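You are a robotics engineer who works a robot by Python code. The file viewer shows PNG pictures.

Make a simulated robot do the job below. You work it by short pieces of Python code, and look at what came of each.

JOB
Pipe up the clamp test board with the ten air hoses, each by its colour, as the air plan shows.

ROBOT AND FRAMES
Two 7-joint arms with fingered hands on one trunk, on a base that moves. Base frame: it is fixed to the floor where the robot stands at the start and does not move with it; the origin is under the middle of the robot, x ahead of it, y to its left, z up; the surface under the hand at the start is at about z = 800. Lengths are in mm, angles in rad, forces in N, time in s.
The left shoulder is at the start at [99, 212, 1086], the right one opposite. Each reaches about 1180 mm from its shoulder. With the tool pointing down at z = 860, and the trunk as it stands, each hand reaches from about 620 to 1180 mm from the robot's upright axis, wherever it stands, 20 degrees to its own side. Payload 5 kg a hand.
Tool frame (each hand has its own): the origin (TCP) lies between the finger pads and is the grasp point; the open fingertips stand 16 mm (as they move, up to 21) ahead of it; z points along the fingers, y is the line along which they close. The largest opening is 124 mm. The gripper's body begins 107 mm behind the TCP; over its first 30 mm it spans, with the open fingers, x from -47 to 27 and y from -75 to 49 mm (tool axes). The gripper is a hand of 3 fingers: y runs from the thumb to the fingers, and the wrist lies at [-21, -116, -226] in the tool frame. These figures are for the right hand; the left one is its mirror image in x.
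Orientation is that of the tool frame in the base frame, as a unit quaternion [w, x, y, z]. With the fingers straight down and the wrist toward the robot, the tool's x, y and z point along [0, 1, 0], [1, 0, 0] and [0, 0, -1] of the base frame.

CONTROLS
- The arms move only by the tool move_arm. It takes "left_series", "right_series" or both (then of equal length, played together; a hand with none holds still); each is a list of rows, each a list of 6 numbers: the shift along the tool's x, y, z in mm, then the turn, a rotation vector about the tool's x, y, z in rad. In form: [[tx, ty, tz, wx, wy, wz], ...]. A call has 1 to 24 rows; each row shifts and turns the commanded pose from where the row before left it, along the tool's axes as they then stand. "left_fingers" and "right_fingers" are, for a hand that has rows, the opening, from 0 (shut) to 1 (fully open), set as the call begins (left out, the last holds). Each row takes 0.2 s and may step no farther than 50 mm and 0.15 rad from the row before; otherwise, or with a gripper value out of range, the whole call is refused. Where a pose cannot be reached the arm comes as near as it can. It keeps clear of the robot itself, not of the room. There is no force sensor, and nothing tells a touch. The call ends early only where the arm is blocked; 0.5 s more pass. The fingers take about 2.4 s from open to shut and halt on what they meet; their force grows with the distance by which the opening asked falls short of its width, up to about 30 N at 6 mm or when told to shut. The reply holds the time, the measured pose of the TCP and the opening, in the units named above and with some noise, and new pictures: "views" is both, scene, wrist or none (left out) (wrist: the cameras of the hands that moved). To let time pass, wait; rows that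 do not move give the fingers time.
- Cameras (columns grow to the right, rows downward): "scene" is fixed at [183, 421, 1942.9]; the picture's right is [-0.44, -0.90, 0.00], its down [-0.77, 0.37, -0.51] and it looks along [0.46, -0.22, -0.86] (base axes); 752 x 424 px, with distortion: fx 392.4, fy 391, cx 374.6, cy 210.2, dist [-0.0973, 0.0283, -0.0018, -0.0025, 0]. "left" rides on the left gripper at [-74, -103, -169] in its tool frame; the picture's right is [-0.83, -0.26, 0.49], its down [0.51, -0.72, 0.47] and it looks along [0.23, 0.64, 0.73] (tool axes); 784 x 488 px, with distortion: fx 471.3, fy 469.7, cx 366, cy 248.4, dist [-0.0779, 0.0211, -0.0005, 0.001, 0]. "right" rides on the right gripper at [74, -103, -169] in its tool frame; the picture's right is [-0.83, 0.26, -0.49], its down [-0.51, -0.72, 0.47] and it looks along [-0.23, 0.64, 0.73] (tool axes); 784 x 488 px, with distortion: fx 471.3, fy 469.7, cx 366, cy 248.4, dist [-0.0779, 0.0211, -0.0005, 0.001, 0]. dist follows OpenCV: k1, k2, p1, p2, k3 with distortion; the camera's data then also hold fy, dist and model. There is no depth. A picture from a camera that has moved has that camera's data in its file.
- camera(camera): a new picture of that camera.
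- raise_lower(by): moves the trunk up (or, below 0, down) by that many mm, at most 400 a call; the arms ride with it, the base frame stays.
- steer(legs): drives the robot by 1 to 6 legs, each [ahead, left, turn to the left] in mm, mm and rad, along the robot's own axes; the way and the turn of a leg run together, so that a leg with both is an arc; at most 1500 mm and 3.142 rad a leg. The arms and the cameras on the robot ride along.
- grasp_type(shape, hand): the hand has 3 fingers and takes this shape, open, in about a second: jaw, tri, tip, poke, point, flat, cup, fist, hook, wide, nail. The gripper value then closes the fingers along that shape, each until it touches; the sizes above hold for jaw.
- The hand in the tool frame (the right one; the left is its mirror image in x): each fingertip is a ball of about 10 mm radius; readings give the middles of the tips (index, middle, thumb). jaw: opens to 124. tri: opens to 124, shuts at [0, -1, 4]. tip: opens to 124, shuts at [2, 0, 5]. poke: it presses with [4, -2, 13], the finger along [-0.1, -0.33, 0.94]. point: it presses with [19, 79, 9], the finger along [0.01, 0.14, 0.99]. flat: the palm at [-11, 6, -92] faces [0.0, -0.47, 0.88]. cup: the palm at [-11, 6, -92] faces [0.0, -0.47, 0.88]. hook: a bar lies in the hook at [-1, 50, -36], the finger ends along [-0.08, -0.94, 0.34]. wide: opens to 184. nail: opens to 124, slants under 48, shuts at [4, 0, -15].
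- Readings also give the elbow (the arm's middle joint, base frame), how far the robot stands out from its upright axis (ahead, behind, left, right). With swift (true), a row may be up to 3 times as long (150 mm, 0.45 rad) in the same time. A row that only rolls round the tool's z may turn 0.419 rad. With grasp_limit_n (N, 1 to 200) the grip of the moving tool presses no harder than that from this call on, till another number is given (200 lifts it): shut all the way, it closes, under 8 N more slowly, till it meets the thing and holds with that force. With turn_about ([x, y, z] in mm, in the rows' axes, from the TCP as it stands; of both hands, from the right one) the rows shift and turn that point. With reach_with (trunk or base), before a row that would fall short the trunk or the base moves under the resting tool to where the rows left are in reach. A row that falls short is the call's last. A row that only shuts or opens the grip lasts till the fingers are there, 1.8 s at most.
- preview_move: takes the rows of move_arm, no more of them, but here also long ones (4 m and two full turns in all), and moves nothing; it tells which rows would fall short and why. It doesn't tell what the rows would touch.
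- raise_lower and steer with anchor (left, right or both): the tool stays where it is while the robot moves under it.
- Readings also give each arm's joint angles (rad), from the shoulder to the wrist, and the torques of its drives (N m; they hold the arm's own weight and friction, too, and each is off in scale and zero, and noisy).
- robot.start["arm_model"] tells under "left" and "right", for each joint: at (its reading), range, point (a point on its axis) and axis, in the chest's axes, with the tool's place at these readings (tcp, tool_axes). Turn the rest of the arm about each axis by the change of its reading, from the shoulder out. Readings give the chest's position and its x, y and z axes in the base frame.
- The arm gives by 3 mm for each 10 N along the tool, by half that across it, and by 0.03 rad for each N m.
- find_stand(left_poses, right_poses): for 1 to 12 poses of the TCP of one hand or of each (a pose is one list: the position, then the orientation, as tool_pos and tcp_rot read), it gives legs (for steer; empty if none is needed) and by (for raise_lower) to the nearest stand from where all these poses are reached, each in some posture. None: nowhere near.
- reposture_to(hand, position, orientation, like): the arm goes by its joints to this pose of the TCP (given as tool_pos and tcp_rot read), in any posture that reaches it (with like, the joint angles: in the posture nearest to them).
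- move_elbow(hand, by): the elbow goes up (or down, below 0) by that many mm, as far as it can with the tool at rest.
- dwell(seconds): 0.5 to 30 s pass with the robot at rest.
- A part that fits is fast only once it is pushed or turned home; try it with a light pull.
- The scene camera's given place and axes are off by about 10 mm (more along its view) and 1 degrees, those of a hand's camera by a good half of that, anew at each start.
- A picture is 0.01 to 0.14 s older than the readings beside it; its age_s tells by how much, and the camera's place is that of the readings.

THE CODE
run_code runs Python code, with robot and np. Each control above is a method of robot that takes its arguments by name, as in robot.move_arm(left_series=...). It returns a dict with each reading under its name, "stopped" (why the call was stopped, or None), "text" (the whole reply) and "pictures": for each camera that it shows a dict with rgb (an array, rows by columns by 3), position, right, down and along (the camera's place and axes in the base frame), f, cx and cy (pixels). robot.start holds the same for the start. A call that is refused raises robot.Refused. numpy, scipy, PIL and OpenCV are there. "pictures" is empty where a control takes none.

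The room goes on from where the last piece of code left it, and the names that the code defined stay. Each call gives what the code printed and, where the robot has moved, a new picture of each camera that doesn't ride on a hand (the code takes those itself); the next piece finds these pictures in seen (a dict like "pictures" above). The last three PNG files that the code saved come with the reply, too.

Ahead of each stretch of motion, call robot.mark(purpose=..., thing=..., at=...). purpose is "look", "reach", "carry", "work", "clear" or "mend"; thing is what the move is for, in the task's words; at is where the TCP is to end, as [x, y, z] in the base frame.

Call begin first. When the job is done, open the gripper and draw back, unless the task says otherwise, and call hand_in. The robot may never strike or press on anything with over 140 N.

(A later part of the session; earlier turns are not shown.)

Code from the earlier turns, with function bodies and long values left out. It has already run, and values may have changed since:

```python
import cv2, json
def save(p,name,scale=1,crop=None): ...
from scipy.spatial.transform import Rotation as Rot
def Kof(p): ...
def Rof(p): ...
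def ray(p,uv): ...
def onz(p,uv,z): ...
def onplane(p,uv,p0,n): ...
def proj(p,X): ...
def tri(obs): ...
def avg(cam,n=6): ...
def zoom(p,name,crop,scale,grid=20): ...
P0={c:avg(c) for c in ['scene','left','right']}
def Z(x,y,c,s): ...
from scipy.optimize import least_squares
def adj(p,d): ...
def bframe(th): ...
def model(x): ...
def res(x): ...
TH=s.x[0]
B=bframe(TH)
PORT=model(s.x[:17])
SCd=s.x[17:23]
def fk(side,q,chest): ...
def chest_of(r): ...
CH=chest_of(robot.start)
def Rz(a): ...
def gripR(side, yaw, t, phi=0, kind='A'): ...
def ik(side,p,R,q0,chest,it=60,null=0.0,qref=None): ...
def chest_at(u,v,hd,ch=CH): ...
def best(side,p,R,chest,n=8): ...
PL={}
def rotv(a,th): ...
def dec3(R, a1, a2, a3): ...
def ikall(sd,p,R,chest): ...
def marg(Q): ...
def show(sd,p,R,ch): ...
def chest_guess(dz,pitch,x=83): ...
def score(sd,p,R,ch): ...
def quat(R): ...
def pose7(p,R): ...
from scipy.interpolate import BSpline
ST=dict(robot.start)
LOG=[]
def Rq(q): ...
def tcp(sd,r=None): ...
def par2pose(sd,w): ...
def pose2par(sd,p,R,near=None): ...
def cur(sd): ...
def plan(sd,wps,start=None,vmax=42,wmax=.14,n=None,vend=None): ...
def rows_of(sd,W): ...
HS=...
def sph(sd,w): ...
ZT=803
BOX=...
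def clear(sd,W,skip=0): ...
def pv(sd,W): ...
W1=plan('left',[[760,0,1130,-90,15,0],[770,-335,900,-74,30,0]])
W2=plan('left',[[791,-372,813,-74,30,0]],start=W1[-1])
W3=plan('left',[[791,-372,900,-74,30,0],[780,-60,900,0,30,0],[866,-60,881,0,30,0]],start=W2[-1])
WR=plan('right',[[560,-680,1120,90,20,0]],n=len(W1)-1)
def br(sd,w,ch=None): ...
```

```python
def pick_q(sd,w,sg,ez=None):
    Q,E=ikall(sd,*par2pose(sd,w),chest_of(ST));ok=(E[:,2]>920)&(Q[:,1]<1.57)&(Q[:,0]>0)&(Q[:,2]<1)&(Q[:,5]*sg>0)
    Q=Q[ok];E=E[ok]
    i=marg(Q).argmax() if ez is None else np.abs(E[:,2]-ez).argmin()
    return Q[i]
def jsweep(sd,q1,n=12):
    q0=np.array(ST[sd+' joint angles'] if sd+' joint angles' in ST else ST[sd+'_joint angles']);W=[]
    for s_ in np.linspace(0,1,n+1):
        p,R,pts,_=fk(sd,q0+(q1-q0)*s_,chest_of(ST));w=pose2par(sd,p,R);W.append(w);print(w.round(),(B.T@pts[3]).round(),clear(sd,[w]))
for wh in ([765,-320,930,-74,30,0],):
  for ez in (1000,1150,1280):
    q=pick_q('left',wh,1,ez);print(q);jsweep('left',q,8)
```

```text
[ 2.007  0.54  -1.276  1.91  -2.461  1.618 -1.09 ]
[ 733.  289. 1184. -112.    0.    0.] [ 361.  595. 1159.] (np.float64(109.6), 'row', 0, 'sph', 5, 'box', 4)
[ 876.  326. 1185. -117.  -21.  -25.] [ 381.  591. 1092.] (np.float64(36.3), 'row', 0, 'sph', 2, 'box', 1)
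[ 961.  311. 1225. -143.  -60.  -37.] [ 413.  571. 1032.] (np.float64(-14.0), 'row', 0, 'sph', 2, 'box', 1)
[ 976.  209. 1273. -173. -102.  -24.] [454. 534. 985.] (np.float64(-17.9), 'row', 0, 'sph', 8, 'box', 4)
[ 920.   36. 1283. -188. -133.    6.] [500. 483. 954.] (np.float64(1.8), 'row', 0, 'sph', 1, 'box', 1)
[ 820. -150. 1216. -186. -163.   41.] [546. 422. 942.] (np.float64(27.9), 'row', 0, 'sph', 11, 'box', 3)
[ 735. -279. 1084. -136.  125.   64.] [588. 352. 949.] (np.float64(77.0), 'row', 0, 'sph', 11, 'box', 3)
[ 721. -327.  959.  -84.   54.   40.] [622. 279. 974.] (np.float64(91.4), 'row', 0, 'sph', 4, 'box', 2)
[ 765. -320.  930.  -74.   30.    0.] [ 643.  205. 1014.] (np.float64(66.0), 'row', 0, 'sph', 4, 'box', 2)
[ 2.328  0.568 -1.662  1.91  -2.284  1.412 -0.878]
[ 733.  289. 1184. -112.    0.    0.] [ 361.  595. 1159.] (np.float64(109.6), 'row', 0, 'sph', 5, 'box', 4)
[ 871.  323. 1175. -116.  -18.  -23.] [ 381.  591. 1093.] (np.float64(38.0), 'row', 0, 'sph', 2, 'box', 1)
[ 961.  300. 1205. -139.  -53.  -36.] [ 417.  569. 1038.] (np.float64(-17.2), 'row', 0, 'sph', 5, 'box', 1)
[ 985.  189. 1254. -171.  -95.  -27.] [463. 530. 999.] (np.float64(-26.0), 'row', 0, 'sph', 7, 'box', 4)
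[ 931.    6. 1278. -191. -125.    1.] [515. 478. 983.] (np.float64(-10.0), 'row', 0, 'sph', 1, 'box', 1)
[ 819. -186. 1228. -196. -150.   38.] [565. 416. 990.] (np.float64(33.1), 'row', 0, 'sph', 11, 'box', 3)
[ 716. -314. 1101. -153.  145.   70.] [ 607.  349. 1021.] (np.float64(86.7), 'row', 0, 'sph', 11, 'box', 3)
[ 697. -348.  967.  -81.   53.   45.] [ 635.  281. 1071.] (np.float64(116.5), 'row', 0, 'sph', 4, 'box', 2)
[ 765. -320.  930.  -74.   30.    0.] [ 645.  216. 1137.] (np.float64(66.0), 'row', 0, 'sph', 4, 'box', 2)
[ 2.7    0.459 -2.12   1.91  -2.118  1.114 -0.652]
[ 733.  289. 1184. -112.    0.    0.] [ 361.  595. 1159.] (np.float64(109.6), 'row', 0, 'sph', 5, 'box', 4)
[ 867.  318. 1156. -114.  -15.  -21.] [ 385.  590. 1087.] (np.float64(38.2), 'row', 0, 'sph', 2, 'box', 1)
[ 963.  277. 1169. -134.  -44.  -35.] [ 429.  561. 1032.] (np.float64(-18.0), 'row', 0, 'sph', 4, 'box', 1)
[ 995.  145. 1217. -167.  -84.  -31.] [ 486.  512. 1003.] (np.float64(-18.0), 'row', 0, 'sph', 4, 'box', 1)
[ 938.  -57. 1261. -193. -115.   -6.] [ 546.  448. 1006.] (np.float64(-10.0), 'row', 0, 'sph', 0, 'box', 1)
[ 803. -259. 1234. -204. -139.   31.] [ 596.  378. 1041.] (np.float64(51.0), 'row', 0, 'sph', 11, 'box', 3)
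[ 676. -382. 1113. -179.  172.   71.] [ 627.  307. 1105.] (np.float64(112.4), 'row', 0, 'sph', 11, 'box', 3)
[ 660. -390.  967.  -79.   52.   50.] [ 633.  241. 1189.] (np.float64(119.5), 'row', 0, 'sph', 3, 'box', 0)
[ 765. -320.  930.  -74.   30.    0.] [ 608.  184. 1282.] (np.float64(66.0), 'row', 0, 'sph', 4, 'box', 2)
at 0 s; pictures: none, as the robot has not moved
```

```python
def sc2(sd,w,ch,sg=-1):
    Q,E=ikall(sd,*par2pose(sd,w),ch);ok=(E[:,2]>920)&(Q[:,1]<1.57)&(Q[:,0]>0)&(Q[:,2]<1)&(Q[:,5]*sg>0)&(Q[:,6]>-2)
    return marg(Q[ok]).max() if ok.any() else -1
for t,ph in [(30,0),(40,0),(40,20),(50,0)]:
  for st in [(0,0,-21.7),(-80,-150,0),(-60,-300,0),(-60,-300,15),(-100,-400,20)]:
    ch=chest_at(*st);print('--',t,ph,st)
    for sd,ks,ps in [('left',['b1a','b2a','ra','k1a','k2a'],['AIR','C6','IN','C4','O7','O8']),('right',['b3a','ya','b4a','b1a'],['C1','C4','C7','GAUGE'])]:
        print('  ',sd,' '.join('%s:%.2f'%(k,sc2(sd,np.r_[PL[k][0],PL[k][1],t,0],ch)) for k in ks),'|',' '.join('%s:%.2f'%(k,sc2(sd,np.r_[B.T@PORT[k]-[20,0,0],0,t,ph],ch)) for k in ps))
```

```text
-- 30 0 (0, 0, -21.7)
   left b1a:0.54 b2a:0.32 ra:0.67 k1a:0.42 k2a:0.23 | AIR:0.12 C6:-1.00 IN:-1.00 C4:-1.00 O7:0.04 O8:0.08
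   right b3a:0.32 ya:0.57 b4a:0.58 b1a:0.24 | C1:0.22 C4:0.29 C7:0.41 GAUGE:0.61
-- 30 0 (-80, -150, 0)
   left b1a:0.56 b2a:0.21 ra:0.63 k1a:0.43 k2a:0.05 | AIR:0.43 C6:0.27 IN:0.23 C4:0.20 O7:0.08 O8:-1.00
   right b3a:0.38 ya:0.46 b4a:0.40 b1a:0.36 | C1:0.19 C4:0.21 C7:0.30 GAUGE:0.44
-- 30 0 (-60, -300, 0)
   left b1a:0.44 b2a:0.06 ra:0.75 k1a:0.41 k2a:0.40 | AIR:0.57 C6:0.38 IN:0.28 C4:0.19 O7:0.18 O8:0.19
   right b3a:0.52 ya:0.39 b4a:0.20 b1a:-1.00 | C1:0.14 C4:0.16 C7:0.17 GAUGE:0.28
-- 30 0 (-60, -300, 15)
   left b1a:0.42 b2a:-1.00 ra:0.59 k1a:0.45 k2a:0.08 | AIR:0.63 C6:0.43 IN:0.37 C4:0.29 O7:0.09 O8:-1.00
   right b3a:0.36 ya:0.25 b4a:0.17 b1a:0.46 | C1:0.08 C4:0.06 C7:0.11 GAUGE:0.23
-- 30 0 (-100, -400, 20)
   left b1a:0.14 b2a:-1.00 ra:0.59 k1a:0.56 k2a:0.15 | AIR:0.76 C6:0.63 IN:0.53 C4:0.35 O7:0.09 O8:-1.00
   right b3a:0.56 ya:0.34 b4a:0.08 b1a:-1.00 | C1:0.21 C4:0.11 C7:0.11 GAUGE:0.20
-- 40 0 (0, 0, -21.7)
   left b1a:0.63 b2a:0.25 ra:0.68 k1a:0.42 k2a:0.30 | AIR:0.08 C6:-1.00 IN:-1.00 C4:-1.00 O7:-1.00 O8:0.05
   right b3a:0.33 ya:0.61 b4a:0.57 b1a:0.18 | C1:0.16 C4:0.23 C7:0.36 GAUGE:0.56
-- 40 0 (-80, -150, 0)
   left b1a:0.45 b2a:0.09 ra:0.69 k1a:0.49 k2a:0.11 | AIR:0.37 C6:0.21 IN:0.17 C4:0.12 O7:0.14 O8:-1.00
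   right b3a:0.37 ya:0.48 b4a:0.37 b1a:0.28 | C1:0.11 C4:0.14 C7:0.24 GAUGE:0.41
-- 40 0 (-60, -300, 0)
   left b1a:0.33 b2a:-1.00 ra:0.71 k1a:0.36 k2a:0.46 | AIR:0.54 C6:0.34 IN:0.22 C4:0.12 O7:0.08 O8:0.09
   right b3a:0.49 ya:0.38 b4a:0.14 b1a:-1.00 | C1:0.11 C4:0.09 C7:0.10 GAUGE:0.22
-- 40 0 (-60, -300, 15)
   left b1a:0.28 b2a:-1.00 ra:0.65 k1a:0.51 k2a:0.13 | AIR:0.58 C6:0.39 IN:0.29 C4:0.20 O7:0.14 O8:-1.00
   right b3a:0.33 ya:0.26 b4a:0.14 b1a:0.37 | C1:-1.00 C4:-1.00 C7:0.03 GAUGE:0.19
-- 40 0 (-100, -400, 20)
   left b1a:-1.00 b2a:-1.00 ra:0.65 k1a:0.53 k2a:0.19 | AIR:0.80 C6:0.57 IN:0.48 C4:0.36 O7:0.16 O8:-1.00
   right b3a:0.51 ya:0.33 b4a:0.05 b1a:-1.00 | C1:0.11 C4:0.04 C7:0.05 GAUGE:0.14
-- 40 20 (0, 0, -21.7)
   left b1a:0.63 b2a:0.25 ra:0.68 k1a:0.42 k2a:0.30 | AIR:0.17 C6:-1.00 IN:-1.00 C4:-1.00 O7:-1.00 O8:-1.00
   right b3a:0.33 ya:0.61 b4a:0.57 b1a:0.18 | C1:0.20 C4:0.29 C7:0.42 GAUGE:0.64
-- 40 20 (-80, -150, 0)
   left b1a:0.45 b2a:0.09 ra:0.69 k1a:0.49 k2a:0.11 | AIR:0.44 C6:0.27 IN:0.20 C4:0.14 O7:0.14 O8:0.07
   right b3a:0.37 ya:0.48 b4a:0.37 b1a:0.28 | C1:0.15 C4:0.20 C7:0.29 GAUGE:0.48
-- 40 20 (-60, -300, 0)
   left b1a:0.33 b2a:-1.00 ra:0.71 k1a:0.36 k2a:0.46 | AIR:0.62 C6:0.40 IN:0.30 C4:0.17 O7:0.09 O8:0.08
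   right b3a:0.49 ya:0.38 b4a:0.14 b1a:-1.00 | C1:0.13 C4:0.10 C7:0.16 GAUGE:0.30
-- 40 20 (-60, -300, 15)
   left b1a:0.28 b2a:-1.00 ra:0.65 k1a:0.51 k2a:0.13 | AIR:0.65 C6:0.44 IN:0.35 C4:0.25 O7:0.19 O8:0.09
   right b3a:0.33 ya:0.26 b4a:0.14 b1a:0.37 | C1:0.03 C4:0.03 C7:0.10 GAUGE:0.26
-- 40 20 (-100, -400, 20)
   left b1a:-1.00 b2a:-1.00 ra:0.65 k1a:0.53 k2a:0.19 | AIR:0.86 C6:0.63 IN:0.53 C4:0.40 O7:0.27 O8:0.11
   right b3a:0.51 ya:0.33 b4a:0.05 b1a:-1.00 | C1:0.09 C4:0.05 C7:0.09 GAUGE:0.20
-- 50 0 (0, 0, -21.7)
   left b1a:0.54 b2a:0.21 ra:0.57 k1a:0.41 k2a:0.35 | AIR:0.06 C6:-1.00 IN:-1.00 C4:-1.00 O7:-1.00 O8:-1.00
   right b3a:0.35 ya:0.65 b4a:0.48 b1a:0.10 | C1:0.12 C4:0.21 C7:0.34 GAUGE:0.57
-- 50 0 (-80, -150, 0)
   left b1a:0.33 b2a:-1.00 ra:0.74 k1a:0.54 k2a:0.15 | AIR:0.37 C6:0.18 IN:0.12 C4:0.08 O7:0.11 O8:-1.00
   right b3a:0.37 ya:0.50 b4a:0.37 b1a:0.14 | C1:0.07 C4:0.11 C7:0.21 GAUGE:0.40
-- 50 0 (-60, -300, 0)
   left b1a:0.21 b2a:-1.00 ra:0.69 k1a:0.33 k2a:0.50 | AIR:0.56 C6:0.33 IN:0.22 C4:0.08 O7:0.04 O8:0.03
   right b3a:0.47 ya:0.39 b4a:0.14 b1a:-1.00 | C1:0.07 C4:0.03 C7:0.07 GAUGE:0.21
-- 50 0 (-60, -300, 15)
   left b1a:0.12 b2a:-1.00 ra:0.69 k1a:0.48 k2a:0.17 | AIR:0.59 C6:0.37 IN:0.28 C4:0.17 O7:0.14 O8:-1.00
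   right b3a:0.32 ya:0.27 b4a:0.13 b1a:0.25 | C1:-1.00 C4:-1.00 C7:-1.00 GAUGE:0.16
-- 50 0 (-100, -400, 20)
   left b1a:-1.00 b2a:-1.00 ra:0.69 k1a:0.51 k2a:0.23 | AIR:0.81 C6:0.57 IN:0.46 C4:0.34 O7:0.21 O8:0.03
   right b3a:0.49 ya:0.33 b4a:0.03 b1a:-1.00 | C1:0.05 C4:-1.00 C7:-1.00 GAUGE:0.12
at 0 s; pictures: none, as the robot has not moved
```

```python
def pick_q2(sd,w,sg,ez,q7min=-9):
    Q,E=ikall(sd,*par2pose(sd,w),chest_of(ST));ok=(E[:,2]>920)&(Q[:,1]<1.57)&(Q[:,0]>0)&(Q[:,2]<1)&(Q[:,5]*sg>0)&(Q[:,6]>q7min)
    Q=Q[ok];E=E[ok];return Q[np.abs(E[:,2]-ez).argmin()]
print(PL['b1a'],PL['b1b'],PL['b2a'],PL['b2b'])
for wh in ([650,130,900,192,30,0],):
  for ez in (980,1080,1200):
    q=pick_q2('left',wh,1,ez);print(q);jsweep('left',q,8)
```

```text
(array([616.696, 123.171, 810.   ]), np.float64(-168.08506784452294)) (array([611.141, 162.008, 810.   ]), np.float64(-169.58837569081473)) (array([617.846, 306.931, 810.   ]), np.float64(162.07867219556618)) (array([630.485, 344.398, 810.   ]), np.float64(161.37805886096368))
[ 1.154  1.332 -0.373  1.901 -0.99   1.432  2.787]
[ 733.  289. 1184. -112.    0.    0.] [ 361.  595. 1159.] (np.float64(109.6), 'row', 0, 'sph', 5, 'box', 4)
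[ 843.  283. 1213.  -95.    9.  -23.] [ 367.  595. 1137.] (np.float64(38.0), 'row', 0, 'sph', 2, 'box', 4)
[ 908.  269. 1265.  -84.   24.  -43.] [ 373.  594. 1115.] (np.float64(1.0), 'row', 0, 'sph', 0, 'box', 1)
[ 920.  229. 1307.  -78.   41.  -59.] [ 381.  592. 1093.] (np.float64(-10.0), 'row', 0, 'sph', 0, 'box', 4)
[ 885.  165. 1309.  -88.   49.  -69.] [ 389.  587. 1072.] (np.float64(-4.1), 'row', 0, 'sph', 3, 'box', 4)
[ 822.   98. 1252. -126.   31.  -70.] [ 397.  581. 1051.] (np.float64(61.5), 'row', 0, 'sph', 8, 'box', 4)
[ 752.   61. 1143. -154.   20.  -55.] [ 407.  574. 1031.] (np.float64(102.1), 'row', 0, 'sph', 8, 'box', 4)
[ 692.   72. 1014. -165.   24.  -31.] [ 417.  565. 1012.] (np.float64(98.1), 'row', 0, 'sph', 10, 'box', 4)
[ 650.  130.  900. -168.   30.   -0.] [427. 555. 994.] (np.float64(79.6), 'row', 0, 'sph', 10, 'box', 2)
[ 2.177  1.466 -1.549  1.901 -0.816  1.258  2.647]
[ 733.  289. 1184. -112.    0.    0.] [ 361.  595. 1159.] (np.float64(109.6), 'row', 0, 'sph', 5, 'box', 4)
[ 837.  291. 1201.  -96.    7.  -20.] [ 361.  597. 1142.] (np.float64(46.1), 'row', 0, 'sph', 2, 'box', 4)
[ 906.  282. 1237.  -85.   19.  -39.] [ 364.  598. 1126.] (np.float64(4.9), 'row', 0, 'sph', 0, 'box', 1)
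[ 929.  244. 1268.  -82.   33.  -54.] [ 370.  596. 1111.] (np.float64(-13.2), 'row', 0, 'sph', 3, 'box', 1)
[ 909.  177. 1268.  -92.   39.  -63.] [ 379.  592. 1099.] (np.float64(-18.0), 'row', 0, 'sph', 5, 'box', 4)
[ 854.  104. 1219. -121.   29.  -64.] [ 389.  587. 1090.] (np.float64(37.9), 'row', 0, 'sph', 8, 'box', 4)
[ 781.   58. 1123. -147.   21.  -52.] [ 401.  581. 1084.] (np.float64(84.0), 'row', 0, 'sph', 8, 'box', 4)
[ 707.   65. 1004. -161.   24.  -29.] [ 413.  574. 1083.] (np.float64(94.5), 'row', 0, 'sph', 10, 'box', 4)
[ 650.  130.  900. -168.   30.   -0.] [ 425.  567. 1086.] (np.float64(79.6), 'row', 0, 'sph', 10, 'box', 2)
[ 2.754  1.445 -2.177  1.901 -0.751  1.206  2.592]
[ 733.  289. 1184. -112.    0.    0.] [ 361.  595. 1159.] (np.float64(109.6), 'row', 0, 'sph', 5, 'box', 4)
[ 835.  294. 1194.  -96.    7.  -19.] [ 359.  598. 1140.] (np.float64(49.2), 'row', 0, 'sph', 2, 'box', 4)
[ 906.  285. 1221.  -86.   19.  -37.] [ 363.  598. 1121.] (np.float64(6.7), 'row', 0, 'sph', 0, 'box', 1)
[ 933.  245. 1246.  -83.   32.  -51.] [ 371.  596. 1106.] (np.float64(-14.0), 'row', 0, 'sph', 2, 'box', 1)
[ 917.  174. 1246.  -92.   38.  -61.] [ 383.  590. 1096.] (np.float64(-18.0), 'row', 0, 'sph', 5, 'box', 4)
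[ 863.   95. 1201. -119.   30.  -62.] [ 396.  584. 1092.] (np.float64(29.4), 'row', 0, 'sph', 8, 'box', 4)
[ 788.   46. 1112. -146.   22.  -51.] [ 409.  577. 1094.] (np.float64(77.7), 'row', 0, 'sph', 3, 'box', 3)
[ 711.   55.  999. -161.   24.  -29.] [ 419.  570. 1102.] (np.float64(88.8), 'row', 0, 'sph', 10, 'box', 4)
[ 650.  130.  900. -168.   30.   -0.] [ 425.  566. 1116.] (np.float64(79.6), 'row', 0, 'sph', 10, 'box', 2)
at 0 s; pictures: none, as the robot has not moved
```

```python
def jpath(sd,qs,n=200):
    C=np.array(qs,float);k=min(2,len(C)-1);kn=np.r_[[0]*k,np.linspace(0,1,len(C)-k+1),[1]*k]
    Q=BSpline(kn,C,k)(np.linspace(0,1,n));W=[];near=None
    for q in Q:
        p,R,pts,_=fk(sd,q,chest_of(ST));w=pose2par(sd,p,R,near);near=w[3];W.append(w)
    return np.array(W),Q
def resamp(sd,W,vmax=45,wmax=.14,n=None):
    Rs=Rot.from_matrix([par2pose(sd,w)[1] for w in W]);dr=(Rs[:-1].inv()*Rs[1:]).magnitude();dp=np.linalg.norm(np.diff(W[:,:3],axis=0),axis=1)
    T=np.r_[0,np.cumsum(np.maximum(dp/vmax,dr/wmax)+1e-9)];N=n or int(np.ceil(T[-1]))
    return np.array([np.interp(np.linspace(0,T[-1],N+1),T,W[:,j]) for j in range(6)]).T
q0=np.array(ST['left_joint angles']);wh=np.array([650,130,900,-168,30,0.])
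qe=pick_q2('left',wh,1,1050);print(qe)
def mk(x): return [q0,x[:7],x[7:],qe]
def cost(x):
    W,Q=jpath('left',mk(x),25);Ps=[par2pose('left',w) for w in W]
    Rs=Rot.from_matrix([p[1] for p in Ps]);dr=(Rs[:-1].inv()*Rs[1:]).magnitude();dp=np.linalg.norm(np.diff(W[:,:3],axis=0),axis=1)
    pen=[max(0,90-clear('left',[w])[0])/30 for w in W[1:-3]]
    return np.r_[dp/40,dr/.14,np.diff(Q,axis=0).ravel()/.25,pen,np.clip(.2-marg(Q),0,None)*20]
x0=np.r_[q0+(qe-q0)*.3,q0+(qe-q0)*.7];x0[3]=x0[10]=2.25
s=least_squares(cost,x0,max_nfev=25)
Wf,Qf=jpath('left',mk(s.x));Wf=resamp('left',Wf);print(Wf.round());print(Qf[::20].round(2));print(clear('left',Wf))
```

```text
[ 1.613  1.443 -0.934  1.901 -0.878  1.313  2.698]
[[ 733.  289. 1184. -112.    0.    0.]
 [ 762.  263. 1163. -108.   -0.   -6.]
 [ 787.  234. 1143. -106.    1.  -13.]
 [ 806.  199. 1128. -105.    3.  -20.]
 [ 816.  164. 1117. -105.    6.  -27.]
 [ 817.  129. 1110. -107.   10.  -34.]
 [ 811.   97. 1105. -109.   14.  -39.]
 [ 799.   69. 1100. -112.   19.  -43.]
 [ 783.   47. 1092. -116.   23.  -46.]
 [ 767.   34. 1079. -121.   25.  -48.]
 [ 748.   27. 1064. -128.   27.  -48.]
 [ 726.   24. 1047. -135.   28.  -47.]
 [ 705.   25. 1028. -142.   28.  -45.]
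 [ 685.   31. 1007. -149.   28.  -41.]
 [ 668.   41.  985. -155.   28.  -36.]
 [ 656.   54.  963. -159.   28.  -29.]
 [ 648.   71.  943. -163.   29.  -23.]
 [ 645.   89.  925. -166.   29.  -15.]
 [ 646.  109.  911. -167.   30.   -8.]
 [ 650.  130.  900. -168.   30.   -0.]]
[[ 0.87  1.68  0.42  1.9   1.67 -1.55  0.37]
 [ 0.91  1.67  0.22  2.04  1.39 -1.23  0.63]
 [ 0.96  1.66  0.04  2.15  1.13 -0.92  0.89]
 [ 1.    1.66 -0.13  2.22  0.88 -0.64  1.12]
 [ 1.05  1.65 -0.27  2.24  0.64 -0.38  1.34]
 [ 1.09  1.65 -0.41  2.22  0.41 -0.14  1.54]
 [ 1.15  1.64 -0.53  2.18  0.18  0.1   1.75]
 [ 1.23  1.62 -0.64  2.13 -0.07  0.37  1.97]
 [ 1.34  1.58 -0.75  2.06 -0.33  0.66  2.2 ]
 [ 1.47  1.52 -0.85  1.99 -0.6   0.98  2.45]]
(np.float64(38.3), 'row', 4, 'sph', 3, 'box', 4)
at 0 s; pictures: none, as the robot has not moved
```

```python
Wg=Wf.copy();s_=np.linspace(0,1,len(Wg));Wg[:,0]-=55*np.sin(np.pi*np.clip(s_/.75,0,1))
Wg[0]=cur('left');print(clear('left',Wg))
for w in Wg[5:14]:
    Q,E=ikall('left',*par2pose('left',w),CH);ok=(E[:,2]>950)&(Q[:,0]>0)&(Q[:,2]<1)
    i=np.where(ok)[0][np.abs(Q[ok,5]).argmin()];print(w.round(),Q[i].round(2),E[i].round())
tail=np.array([[617,123,813,-168,30,0],[617,123,900,-168,30,0],[660,100,920,-230,30,0],[720,70,920,-290,30,0],[800,37,900,-360,30,0],[866,37,881,-360,30,0],[800,37,900,-360,30,0],[866,-219,881,-360,30,0]],float)
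idx=[0,2,4,6,7,8,9,10,11,12,14,16,19]
print(robot.preview_move(left_series=rows_of('left',np.vstack([Wg[idx],tail])))['text'])
print(robot.preview_move(left_series=rows_of('left',np.vstack([Wg[[0,19]],tail])))['text'])
```

```text
(np.float64(74.2), 'row', 3, 'sph', 3, 'box', 4)
[ 768.  129. 1110. -107.   10.  -34.] [ 0.84  2.4  -0.33  2.31  0.02 -0.31  2.46] [  63.  544. 1432.]
[ 757.   97. 1105. -109.   14.  -39.] [ 0.87  2.22 -0.31  2.35 -0.03 -0.37  2.38] [  65.  599. 1368.]
[ 744.   69. 1100. -112.   19.  -43.] [ 0.93  2.05 -0.32  2.37 -0.09 -0.37  2.32] [  71.  643. 1296.]
[ 729.   47. 1092. -116.   23.  -46.] [ 1.17  1.81 -0.49  2.37  0.11 -0.29  1.94] [  77.  681. 1186.]
[ 717.   34. 1079. -121.   25.  -48.] [ 1.38  1.74 -0.72  2.34 -0.05 -0.15  2.03] [  82.  688. 1146.]
[ 704.   27. 1064. -128.   27.  -48.] [ 1.78  1.68 -1.13  2.3  -0.42  0.02  2.34] [  86.  691. 1109.]
[ 690.   24. 1047. -135.   28.  -47.] [ 1.7   1.67 -1.09  2.25  0.03  0.19  1.88] [  93.  691. 1109.]
[ 678.   25. 1028. -142.   28.  -45.] [ 1.55  1.65 -0.96  2.19 -0.05  0.36  1.95] [ 104.  691. 1110.]
[ 670.   31. 1007. -149.   28.  -41.] [ 0.87  1.7  -0.35  2.13  0.04  0.51  1.87] [ 120.  688. 1143.]
every row is in reach
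left fingertips at the last pose, as now bent (base frame): [[868.0, 186.0, 881.0], [849.0, 178.0, 868.0], [913.0, 50.0, 878.0]]
left hand would fall short: row 7, 9 (row 7: joint 3, 7 at its end (1 is at the shoulder); short by 35.0 mm and 0.017 rad; another posture of the arm reaches the last pose; with reach_with the robot looks for a place from which the rows are in reach)
left fingertips at the last pose, as now bent (base frame): [[868.0, 186.0, 881.0], [849.0, 178.0, 868.0], [913.0, 50.0, 878.0]]
at 0 s; pictures: scene
```

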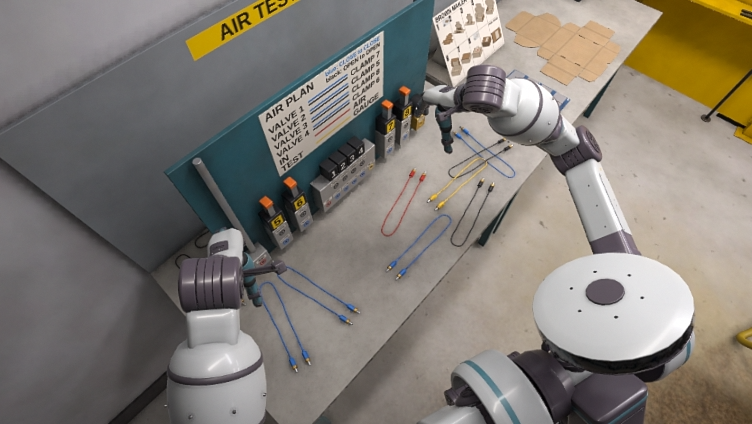

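```python
def upd(r):
    global ST
    ST=dict(ST); ST.update({k:v for k,v in r.items() if k!='pictures'}); LOG.append({k:v for k,v in r.items() if k!='pictures'})
    if r['stopped']: print('STOPPED',r['stopped'])
    return r
def fl(v): return [float(round(x,1)) for x in v]
def mark(p,thing,w): robot.mark(purpose=p,thing=thing,at=fl(B@np.array(w[:3],float)))
mark('reach','blue hose, first plug (valve 4 to clamp 6)',[617,123,813])
r=upd(robot.grasp_type(shape='tip',hand='left'));print(r['text'])
p=avg('left',3);save(p,'l.png',1.5);print({k:v for k,v in p.items() if k!='rgb'})
```

```text
time: 0.9
left_tool_pos: [573.9, 539.9, 1185.0]
left_tcp_rot: [0.0, 0.707, 0.707, 0.0]
left_opening: 119.1
left_shape: tip
left_fingertips: [[-0.8, 67.0, 4.1], [13.2, -4.0, -51.2], [1.0, -71.8, 2.2]]
left_joint angles: [0.869, 1.679, 0.421, 1.895, 1.669, -1.55, 0.367]
left_joint torques: [16.63, 25.33, 12.51, -3.81, -0.53, 0.71, 0.36]
left_elbow: [117.1, 683.0, 1154.6]
right_tool_pos: [750.9, -27.9, 1168.5]
right_tcp_rot: [0.0, 0.707, 0.707, 0.0]
right_opening: 123.9
right_shape: jaw
right_fingertips: [[9.4, 71.1, 3.8], [-16.2, 71.9, 5.1], [0.4, -72.1, 2.9]]
right_joint angles: [2.213, 0.419, -0.881, 1.768, 1.028, -2.011, 1.021]
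right_joint torques: [42.54, -0.75, 15.7, 0.63, 0.16, 1.07, 0.24]
right_elbow: [547.8, -377.8, 1113.5]
trunk travel left (down, up): [-275.0, 288.0]
robot x, y, heading: [1.6, 2.5, -0.001]
stands out: [847.0, 297.0, 765.0, 472.0]
chest position: [83.4, 0.2, 1098.6]
chest axes: [[0.8074, 0.0, -0.59], [0.0, 1.0, 0.0], [0.59, 0.0, 0.8074]]
{'position': array([ 471.5,  465.2, 1352.8]), 'right': array([-0.262, -0.83 , -0.493]), 'down': array([-0.721,  0.508, -0.471]), 'along': array([ 0.641,  0.232, -0.732]), 'f': 471.3, 'cx': 366.0, 'cy': 248.4, 'fy': 469.7, 'dist': array([-0.078,  0.021, -0.001,  0.001,  0.   ]), 'model': 'radial', 'age_s': 0.046}
at 1 s; pictures: scene, l.png
```

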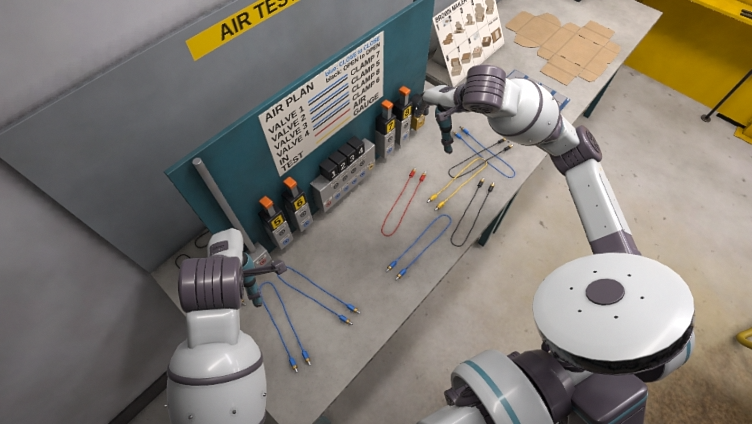

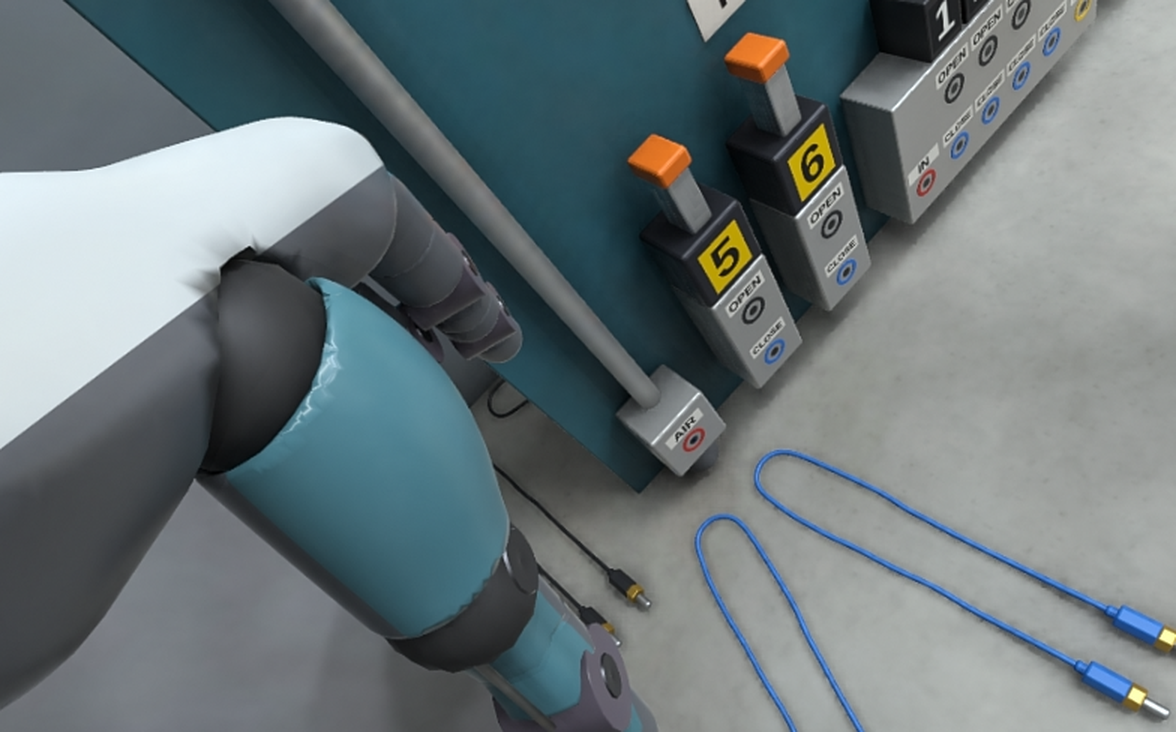

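```python
def run(L=None,R=None,lf=None,rf=None,**kw):
    rl=rows_of('left',L) if L is not None else None; rr=rows_of('right',R) if R is not None else None
    n=len(rl or rr);k=int(np.ceil(n/24));cuts=np.linspace(0,n,k+1).round().astype(int)
    for a,b in zip(cuts[:-1],cuts[1:]):
        A=dict(kw)
        if rl: A['left_series']=rl[a:b]
        if rr: A['right_series']=rr[a:b]
        if lf is not None: A['left_fingers']=lf
        if rf is not None: A['right_fingers']=rf
        r=upd(robot.move_arm(**A))
        ex=[l for l in r['text'].split('\n') if not any(l.startswith(x) for x in('time','left_','right_','trunk tr','robot x','stands out','chest '))]
        if ex: print(ex)
        if r['stopped']: break
    return r
def st(sd): print(sd,cur(sd).round(1),'open',ST[sd+'_opening'],'tips',ST[sd+'_fingertips'],'\n  q',ST[sd+'_joint angles'],'elbow',(B.T@np.array(ST[sd+'_elbow'])).round(),'tq',ST[sd+'_joint torques'],'t',ST['time'])
PICS=[]
def look(sd,n=4,name=None,scale=1.5):
    p=avg(sd,n);p['side']=sd;p['st']=dict(ST);PICS.append(p)
    if name: save(p,name,scale)
    return p
Wg[0]=cur('left');Wg=resamp('left',Wg,48,.145)
WR=plan('right',[[620,-600,1110,75,20,0]],n=len(Wg)-1)
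print(len(Wg),robot.preview_move(left_series=rows_of('left',Wg),right_series=rows_of('right',WR))['text'])
mark('reach','blue hose, first plug (valve 4 to clamp 6)',Wg[-1])
r=run(Wg,WR,lf=.28);st('left');st('right')
p=look('left',name='l.png');pr=look('right',name='r.png')
```

```text
19 every row is in reach
left fingertips at the last pose, as now bent (base frame): [[590.0, 303.0, 896.0], [584.0, 384.0, 937.0], [515.0, 420.0, 897.0]]
right fingertips at the last pose, as now bent (base frame): [[867.0, -311.0, 1110.0], [871.0, -334.0, 1100.0], [726.0, -337.0, 1109.0]]
["left joints allow a turn about the tool's z of: [1.396, -3.491]", "right joints allow a turn about the tool's z of: [2.443, -1.92]"]
left [ 649.8  130.6  899.7 -167.9   30.2    0.1] open 32.1 tips [[-1.1, 27.8, 5.4], [13.5, -3.7, -57.2], [0.5, -28.0, 3.9]] 
  q [1.052, 1.223, -0.188, 1.897, 2.07, -1.539, -0.29] elbow [431. 539. 947.] tq [26.38, 21.41, 13.59, 3.28, 1.51, 0.31, 0.33] t 5.0
right [ 618.7 -601.5 1109.3   75.1   19.8    0. ] open 123.9 tips [[9.4, 71.1, 3.8], [-16.2, 71.9, 5.1], [0.4, -72.1, 2.9]] 
  q [1.979, 1.0, -0.74, 1.655, 1.463, -1.496, 0.564] elbow [ 129. -697. 1051.] tq [35.69, 6.59, 15.47, 3.63, 0.74, 2.05, 0.02] t 5.0
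at 5 s; pictures: scene, l.png, r.png
```

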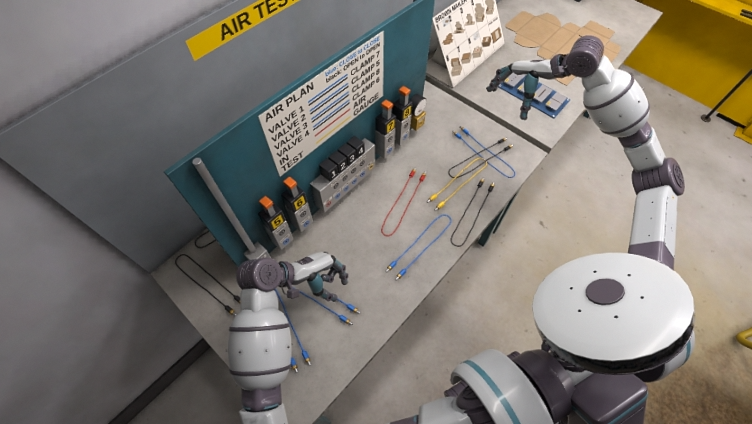

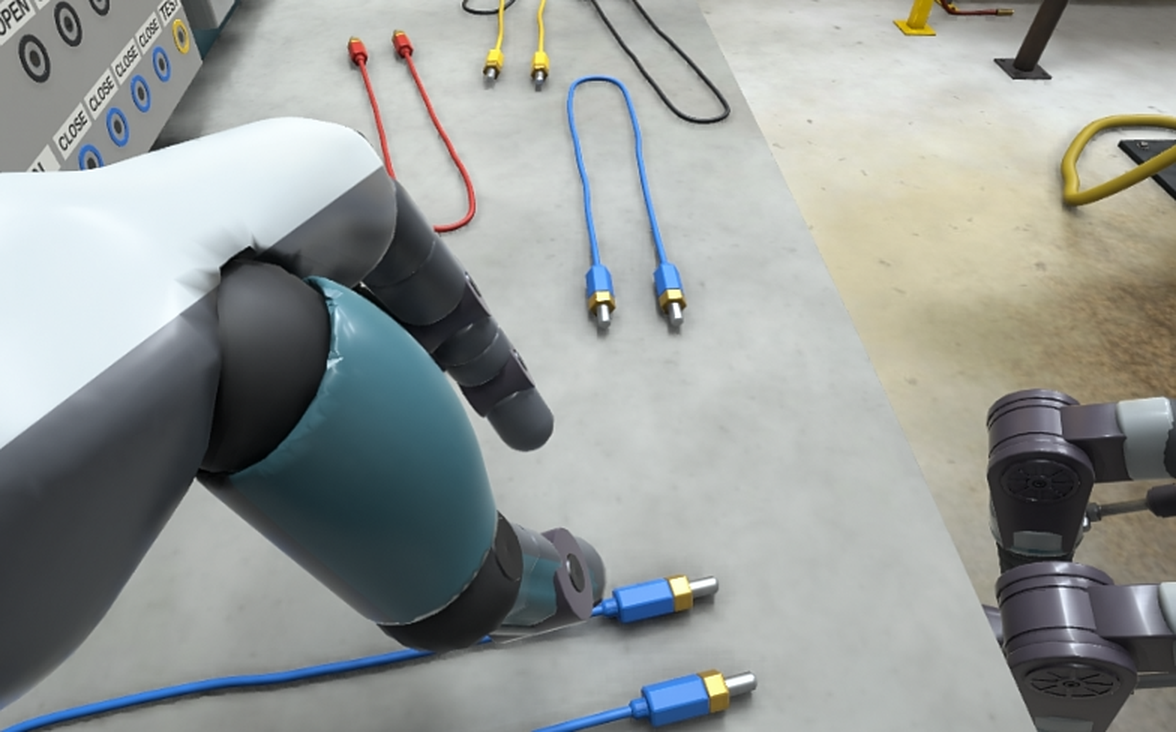

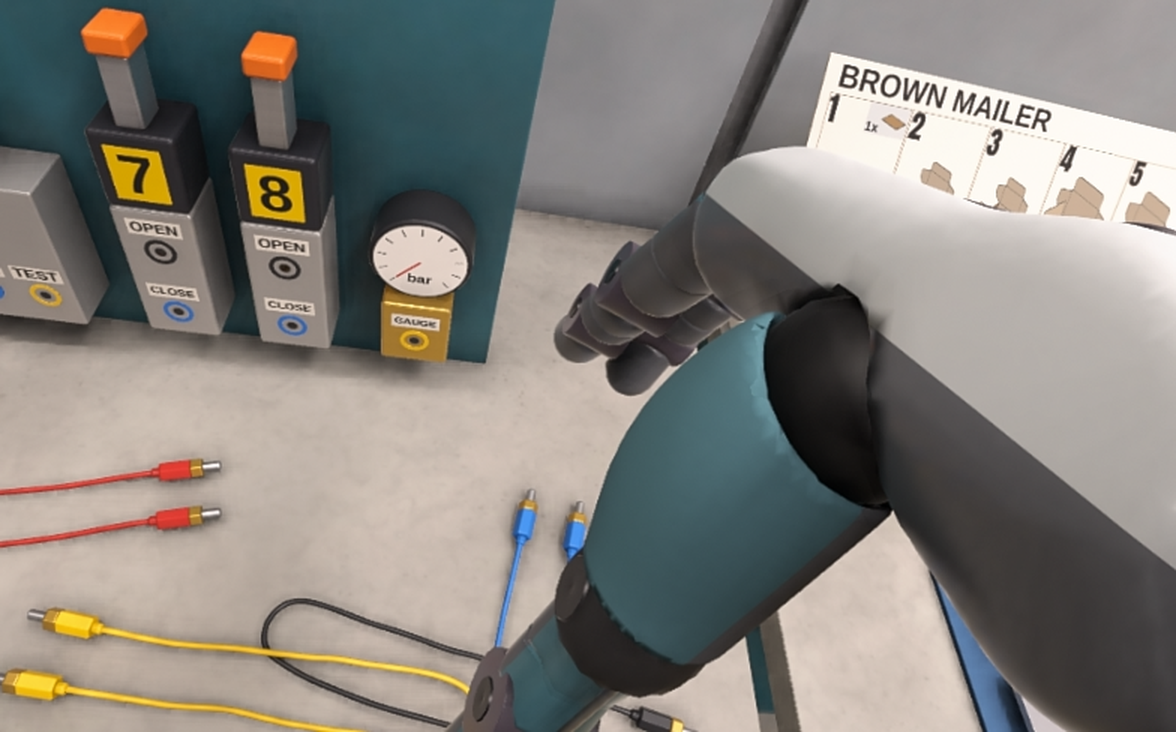

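```python
from scipy.ndimage import map_coordinates,gaussian_filter
from scipy.optimize import minimize
CAL={'scene':SCd.copy(),'left':np.zeros(6),'right':np.zeros(6)}
def cal(p): return adj(p,CAL[p['side']])
def patch(p,c,g,ax1=None,ax2=None):
    ax1=-B[:,1] if ax1 is None else ax1;ax2=-B[:,2] if ax2 is None else ax2
    X=c+g[None,:,None]*ax1+g[:,None,None]*ax2;uv=proj(p,X.reshape(-1,3)).reshape(len(g),len(g),2).astype(np.float32)
    return cv2.remap(p['rgb'].astype(np.float32),uv[...,0],uv[...,1],cv2.INTER_CUBIC,borderValue=0),uv
def ringfind(p,k,srch=9,R=11.5):
    q=cal(p);c=PORT[k];d=c-q['position']
    if d@q['along']<60 or d@B[:,0]<.12*np.linalg.norm(d) or d@q['along']<.65*np.linalg.norm(d): return None
    st_=.5;g=np.arange(-srch-R-1,srch+R+1.01,st_);im,uv=patch(q,c,g)
    u0=proj(q,c)[0]
    if not(6<u0[0]<p['rgb'].shape[1]-6 and 6<u0[1]<p['rgb'].shape[0]-6): return None
    rr,aa=np.meshgrid(np.arange(.5,R,.7),np.arange(0,6.283,.2618),indexing='ij');dx=rr*np.cos(aa);dy=rr*np.sin(aa)
    def f(o):
        v=np.stack([map_coordinates(im[...,j],[(dy+o[1]-g[0])/st_,(dx+o[0]-g[0])/st_],order=1) for j in range(3)],-1)
        v=v-np.median(v,(0,1));ra=v.mean(1,keepdims=True)
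        return ((v-ra)**2).mean()/(((v-v.mean((0,1)))**2).mean()+20)+20/(((v-v.mean((0,1)))**2).mean()+20)
    G=[(a,b) for a in np.arange(-srch,srch+.1,1.5) for b in np.arange(-srch,srch+.1,1.5)]
    o=G[int(np.argmin([f(x) for x in G]))];s=minimize(f,o,method='Nelder-Mead',options=dict(xatol=.02,fatol=1e-5,initial_simplex=np.array(o)+[[0,0],[.7,0],[0,.7]]))
    return proj(q,c-B[:,1]*s.x[0]-B[:,2]*s.x[1])[0],s.fun,s.x
OBS=[]
def addrings(p,srch=9,thr=.45,keys=None,verbose=True):
    out=[]
    for k in keys or PORT:
        r=ringfind(p,k,srch)
        if r is not None and r[1]<thr: OBS.append((p,k,r[0],r[1]));out.append('%s(%.1f,%.1f|%.2f)'%(k,*r[2],r[1]))
    if verbose: print(p['side'],' '.join(out))
for c in P0: P0[c]['side']=c;P0[c]['st']=dict(robot.start)
for q in [P0['left'],P0['right'],p,pr]: addrings(q,12)
scn=look('scene',8);addrings(scn,5,.6)
print(robot.preview_move(left_series=rows_of('left',np.vstack([cur('left'),tail])))['text'])
```

```text
left IN(0.8,-4.5|0.08) AIR(1.4,-8.0|0.04) C1(2.7,-4.0|0.08) O1(3.5,-3.5|0.06) C2(3.1,-3.5|0.08) O2(3.7,-3.1|0.08) C3(3.2,-2.9|0.10) O3(4.1,-2.7|0.18) C4(3.7,-2.4|0.13) C5(1.0,-6.9|0.04) O5(1.1,-6.0|0.05) C6(1.1,-5.7|0.06) O6(1.5,-5.0|0.05)
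right TEST(1.1,13.5|0.03) GAUGE(3.1,12.0|0.05) C1(-3.0,13.9|0.08) O1(-2.5,11.7|0.11) C2(9.0,-7.4|0.37) O2(-2.0,11.6|0.04) C3(-1.9,13.5|0.06) O3(-1.6,11.5|0.04) C4(-1.5,13.5|0.05) O4(-1.2,11.5|0.04) C7(0.9,13.2|0.05) O7(0.9,11.1|0.05) C8(1.9,12.9|0.05) O8(1.8,10.9|0.06)
left 
right TEST(-6.5,12.2|0.02) GAUGE(-1.2,9.9|0.02) C7(-5.2,11.6|0.02) O7(-4.8,9.7|0.03) C8(-3.3,11.1|0.02) O8(-2.8,9.3|0.02)
scene IN(-1.2,1.0|0.39) TEST(2.7,1.1|0.15) GAUGE(0.5,0.2|0.39) C1(0.3,0.7|0.29) O1(-5.6,0.3|0.44) C2(1.8,1.9|0.28) O2(-4.6,-1.8|0.54) C3(2.0,1.3|0.31) O3(3.9,-2.1|0.56) C4(0.5,1.0|0.27) O4(-2.7,2.5|0.54) C5(0.6,2.0|0.23) O5(-4.2,-0.4|0.54) C6(1.1,2.5|0.30) O6(-4.3,-0.5|0.51) C7(0.5,2.0|0.36) O7(-5.1,-2.6|0.45) C8(1.5,1.5|0.31) O8(3.0,-0.5|0.55)
left hand would fall short: row 6, 8 (row 6: joint 3, 7 at its end (1 is at the shoulder); short by 41.0 mm and 0.0 rad; another posture of the arm reaches the last pose; with reach_with the robot looks for a place from which the rows are in reach)
left fingertips at the last pose, as now bent (base frame): [[879.0, 141.0, 878.0], [850.0, 97.0, 924.0], [898.0, 90.0, 878.0]]
at 5 s; pictures: scene
```

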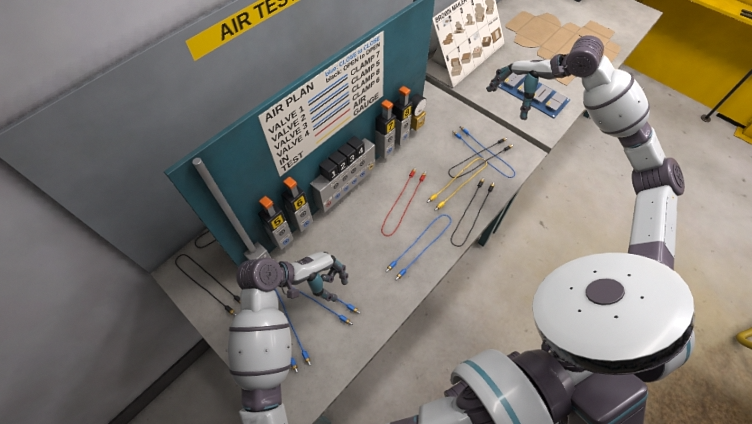

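```python
OBS=[o for o in OBS if (o[3]<.2 and o[0]['side']!='scene') or (o[0]['side']=='scene' and o[1][0]!='O' and o[3]<.4)]
ph1=p
MAN=[(ph1,k,np.array(v)/1.5-.17,.1) for k,v in dict(O1=(34,57),O2=(68,19),C2=(118,126),C3=(141,92),C4=(162,63),TEST=(181,36)).items()]
XB=np.array([0.379,886.15,881.235,939.976,-99.774,39.689,120.712,37.284,-356.564,-440.325,212.221,-531.826,881.36,880.671,0,0,0])
def ba(extra=[],verbose=True):
    global XB,TH,B,PORT
    O=OBS+extra;pics=[]
    for o in O:
        if not any(o[0] is q for q in pics): pics.append(o[0])
    G=[[o for o in O if o[0] is q] for q in pics];sides=['scene','left','right']
    def res(x,parts=False):
        M=model(x[:17]);r=[];pp=[]
        for i,(c,sp,sr) in enumerate([('scene',8,.012),('left',4,.007),('right',4,.007)]):
            d=x[17+6*i:23+6*i];r+=list(d[:3]/sp)+list(d[3:]/sr)
        for j,(q,g) in enumerate(zip(pics,G)):
            i=sides.index(q['side']);e=x[35+6*j:41+6*j];qq=adj(adj(q,x[17+6*i:23+6*i]),e)
            rr=(proj(qq,[M[o[1]] for o in g])-np.array([o[2] for o in g]));pp.append(rr)
            r+=list((rr/(.35 if i==0 else .25)).ravel())+list(e[:3]/.3)+list(e[3:]/.001)
        r+=[(x[12]-x[2])/1,(x[13]-x[2])/1,x[14]/1,x[15]/1,x[16]/1]
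        return pp if parts else np.array(r)
    x0=np.r_[XB,CAL['scene'],CAL['left'],CAL['right'],np.zeros(6*len(pics))]
    s=least_squares(res,x0,x_scale='jac',loss='soft_l1',f_scale=2)
    XB=s.x[:17]
    for i,c in enumerate(sides): CAL[c]=s.x[17+6*i:23+6*i]
    TH=XB[0];B=bframe(TH);PORT=model(XB)
    if verbose:
        sd=np.sqrt(np.diag(np.linalg.inv(s.jac.T@s.jac)))
        print('th',np.degrees(TH).round(2),XB[1:].round(1),'sd',sd[1:5].round(1));print({k:(v[:3].round(1),(v[3:]*1000).round(1)) for k,v in CAL.items()},'cost',round(s.cost,1),len(s.fun))
        for j,(q,rr) in enumerate(zip(pics,res(s.x,True))): print(' ',q['side'],len(rr),np.sqrt((rr**2).mean()).round(2),s.x[35+6*j:38+6*j].round(1),(s.x[38+6*j:41+6*j]*1000).round(1))
    return s
ba(MAN);addrings(ph1,3);ba()
zoom(ph1,'a.png',(380,360,520,488),8,10)
zoom(scn,'b.png',(140,200,300,340),7,10)
for q in [P0['left'],ph1,P0['right'],pr]:
    pp,RR=tcp(q['side'],q['st']);print(RR.T@(q['position']-pp),(Rof(q)@RR).round(4).ravel())
```

```text
th 21.39 [ 881.1  878.2  938.4  -93.9   40.1  129.6   45.1 -352.9 -437.8  222.4 -530.6  878.3  878.1    0.2    0.3    0.1] sd [2.1 2.3 2.3 2.5]
{'scene': (array([ -4.3,   3.2, -15.1]), array([ -1.4,  -1.2, -10.4])), 'left': (array([-2.8,  5.3, -5.4]), array([10. , -4.8,  1.4])), 'right': (array([ 1.8,  1.7, -8.8]), array([ 0.7, -6.4, -6.4]))} cost 49.1 151
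  left 13 0.22 [0.1 0.1 0. ] [ 0.6 -0.7 -0.2]
  right 13 0.32 [ 0.  -0.  -0.1] [-0.3  0.1  0.1]
  right 6 0.13 [-0.   0.1  0. ] [ 0.3 -0.2 -0.2]
  scene 11 0.2 [-0.  0. -0.] [-0.  -0.  -0.1]
  left 6 0.53 [-0.1 -0.  -0. ] [-0.4  0.6  0.3]
left TEST(1.1,0.8|0.12) O1(0.2,1.2|0.05) C2(-0.4,0.5|0.08) O2(-0.2,1.3|0.05) C3(-0.8,0.6|0.10) C4(-1.3,0.8|0.09)
th 21.43 [ 880.6  877.2  937.3  -97.2   40.1  126.5   41.9 -356.  -440.6  219.4 -533.3  877.3  877.2    0.     0.2    0. ] sd [2.2 2.3 2.3 2.6]
{'scene': (array([ -2.8,   2.1, -12.7]), array([-1.3, -1.6, -9.6])), 'left': (array([ 0.4,  4.2, -5.8]), array([10.5, -3.5,  2.1])), 'right': (array([ 3.7,  3.5, -6.6]), array([-0.3, -5.8, -6.3]))} cost 42.0 151
  left 13 0.23 [0.1 0.1 0. ] [ 0.5 -0.6 -0.3]
  right 13 0.31 [-0. -0. -0.] [-0.1  0.1  0.1]
  right 6 0.13 [0. 0. 0.] [ 0.1 -0.2 -0.2]
  scene 11 0.2 [-0.  0. -0.] [-0.  -0.  -0.1]
  left 6 0.31 [-0.1 -0.1 -0.1] [-0.4  0.6  0.3]
[ -74.7 -102.5 -167.8] [-0.83  -0.263  0.492  0.508 -0.721  0.471  0.232  0.641  0.732]
[ -74.24  -101.235 -167.517] [-0.83  -0.264  0.492  0.508 -0.722  0.469  0.231  0.639  0.733]
[  72.7 -101.3 -169.2] [-0.829  0.262 -0.494 -0.508 -0.722  0.47  -0.234  0.641  0.731]
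[  74.549 -102.138 -169.279] [-0.83   0.262 -0.493 -0.509 -0.72   0.472 -0.231  0.642  0.731]
at 5 s; pictures: a.png, b.png
```

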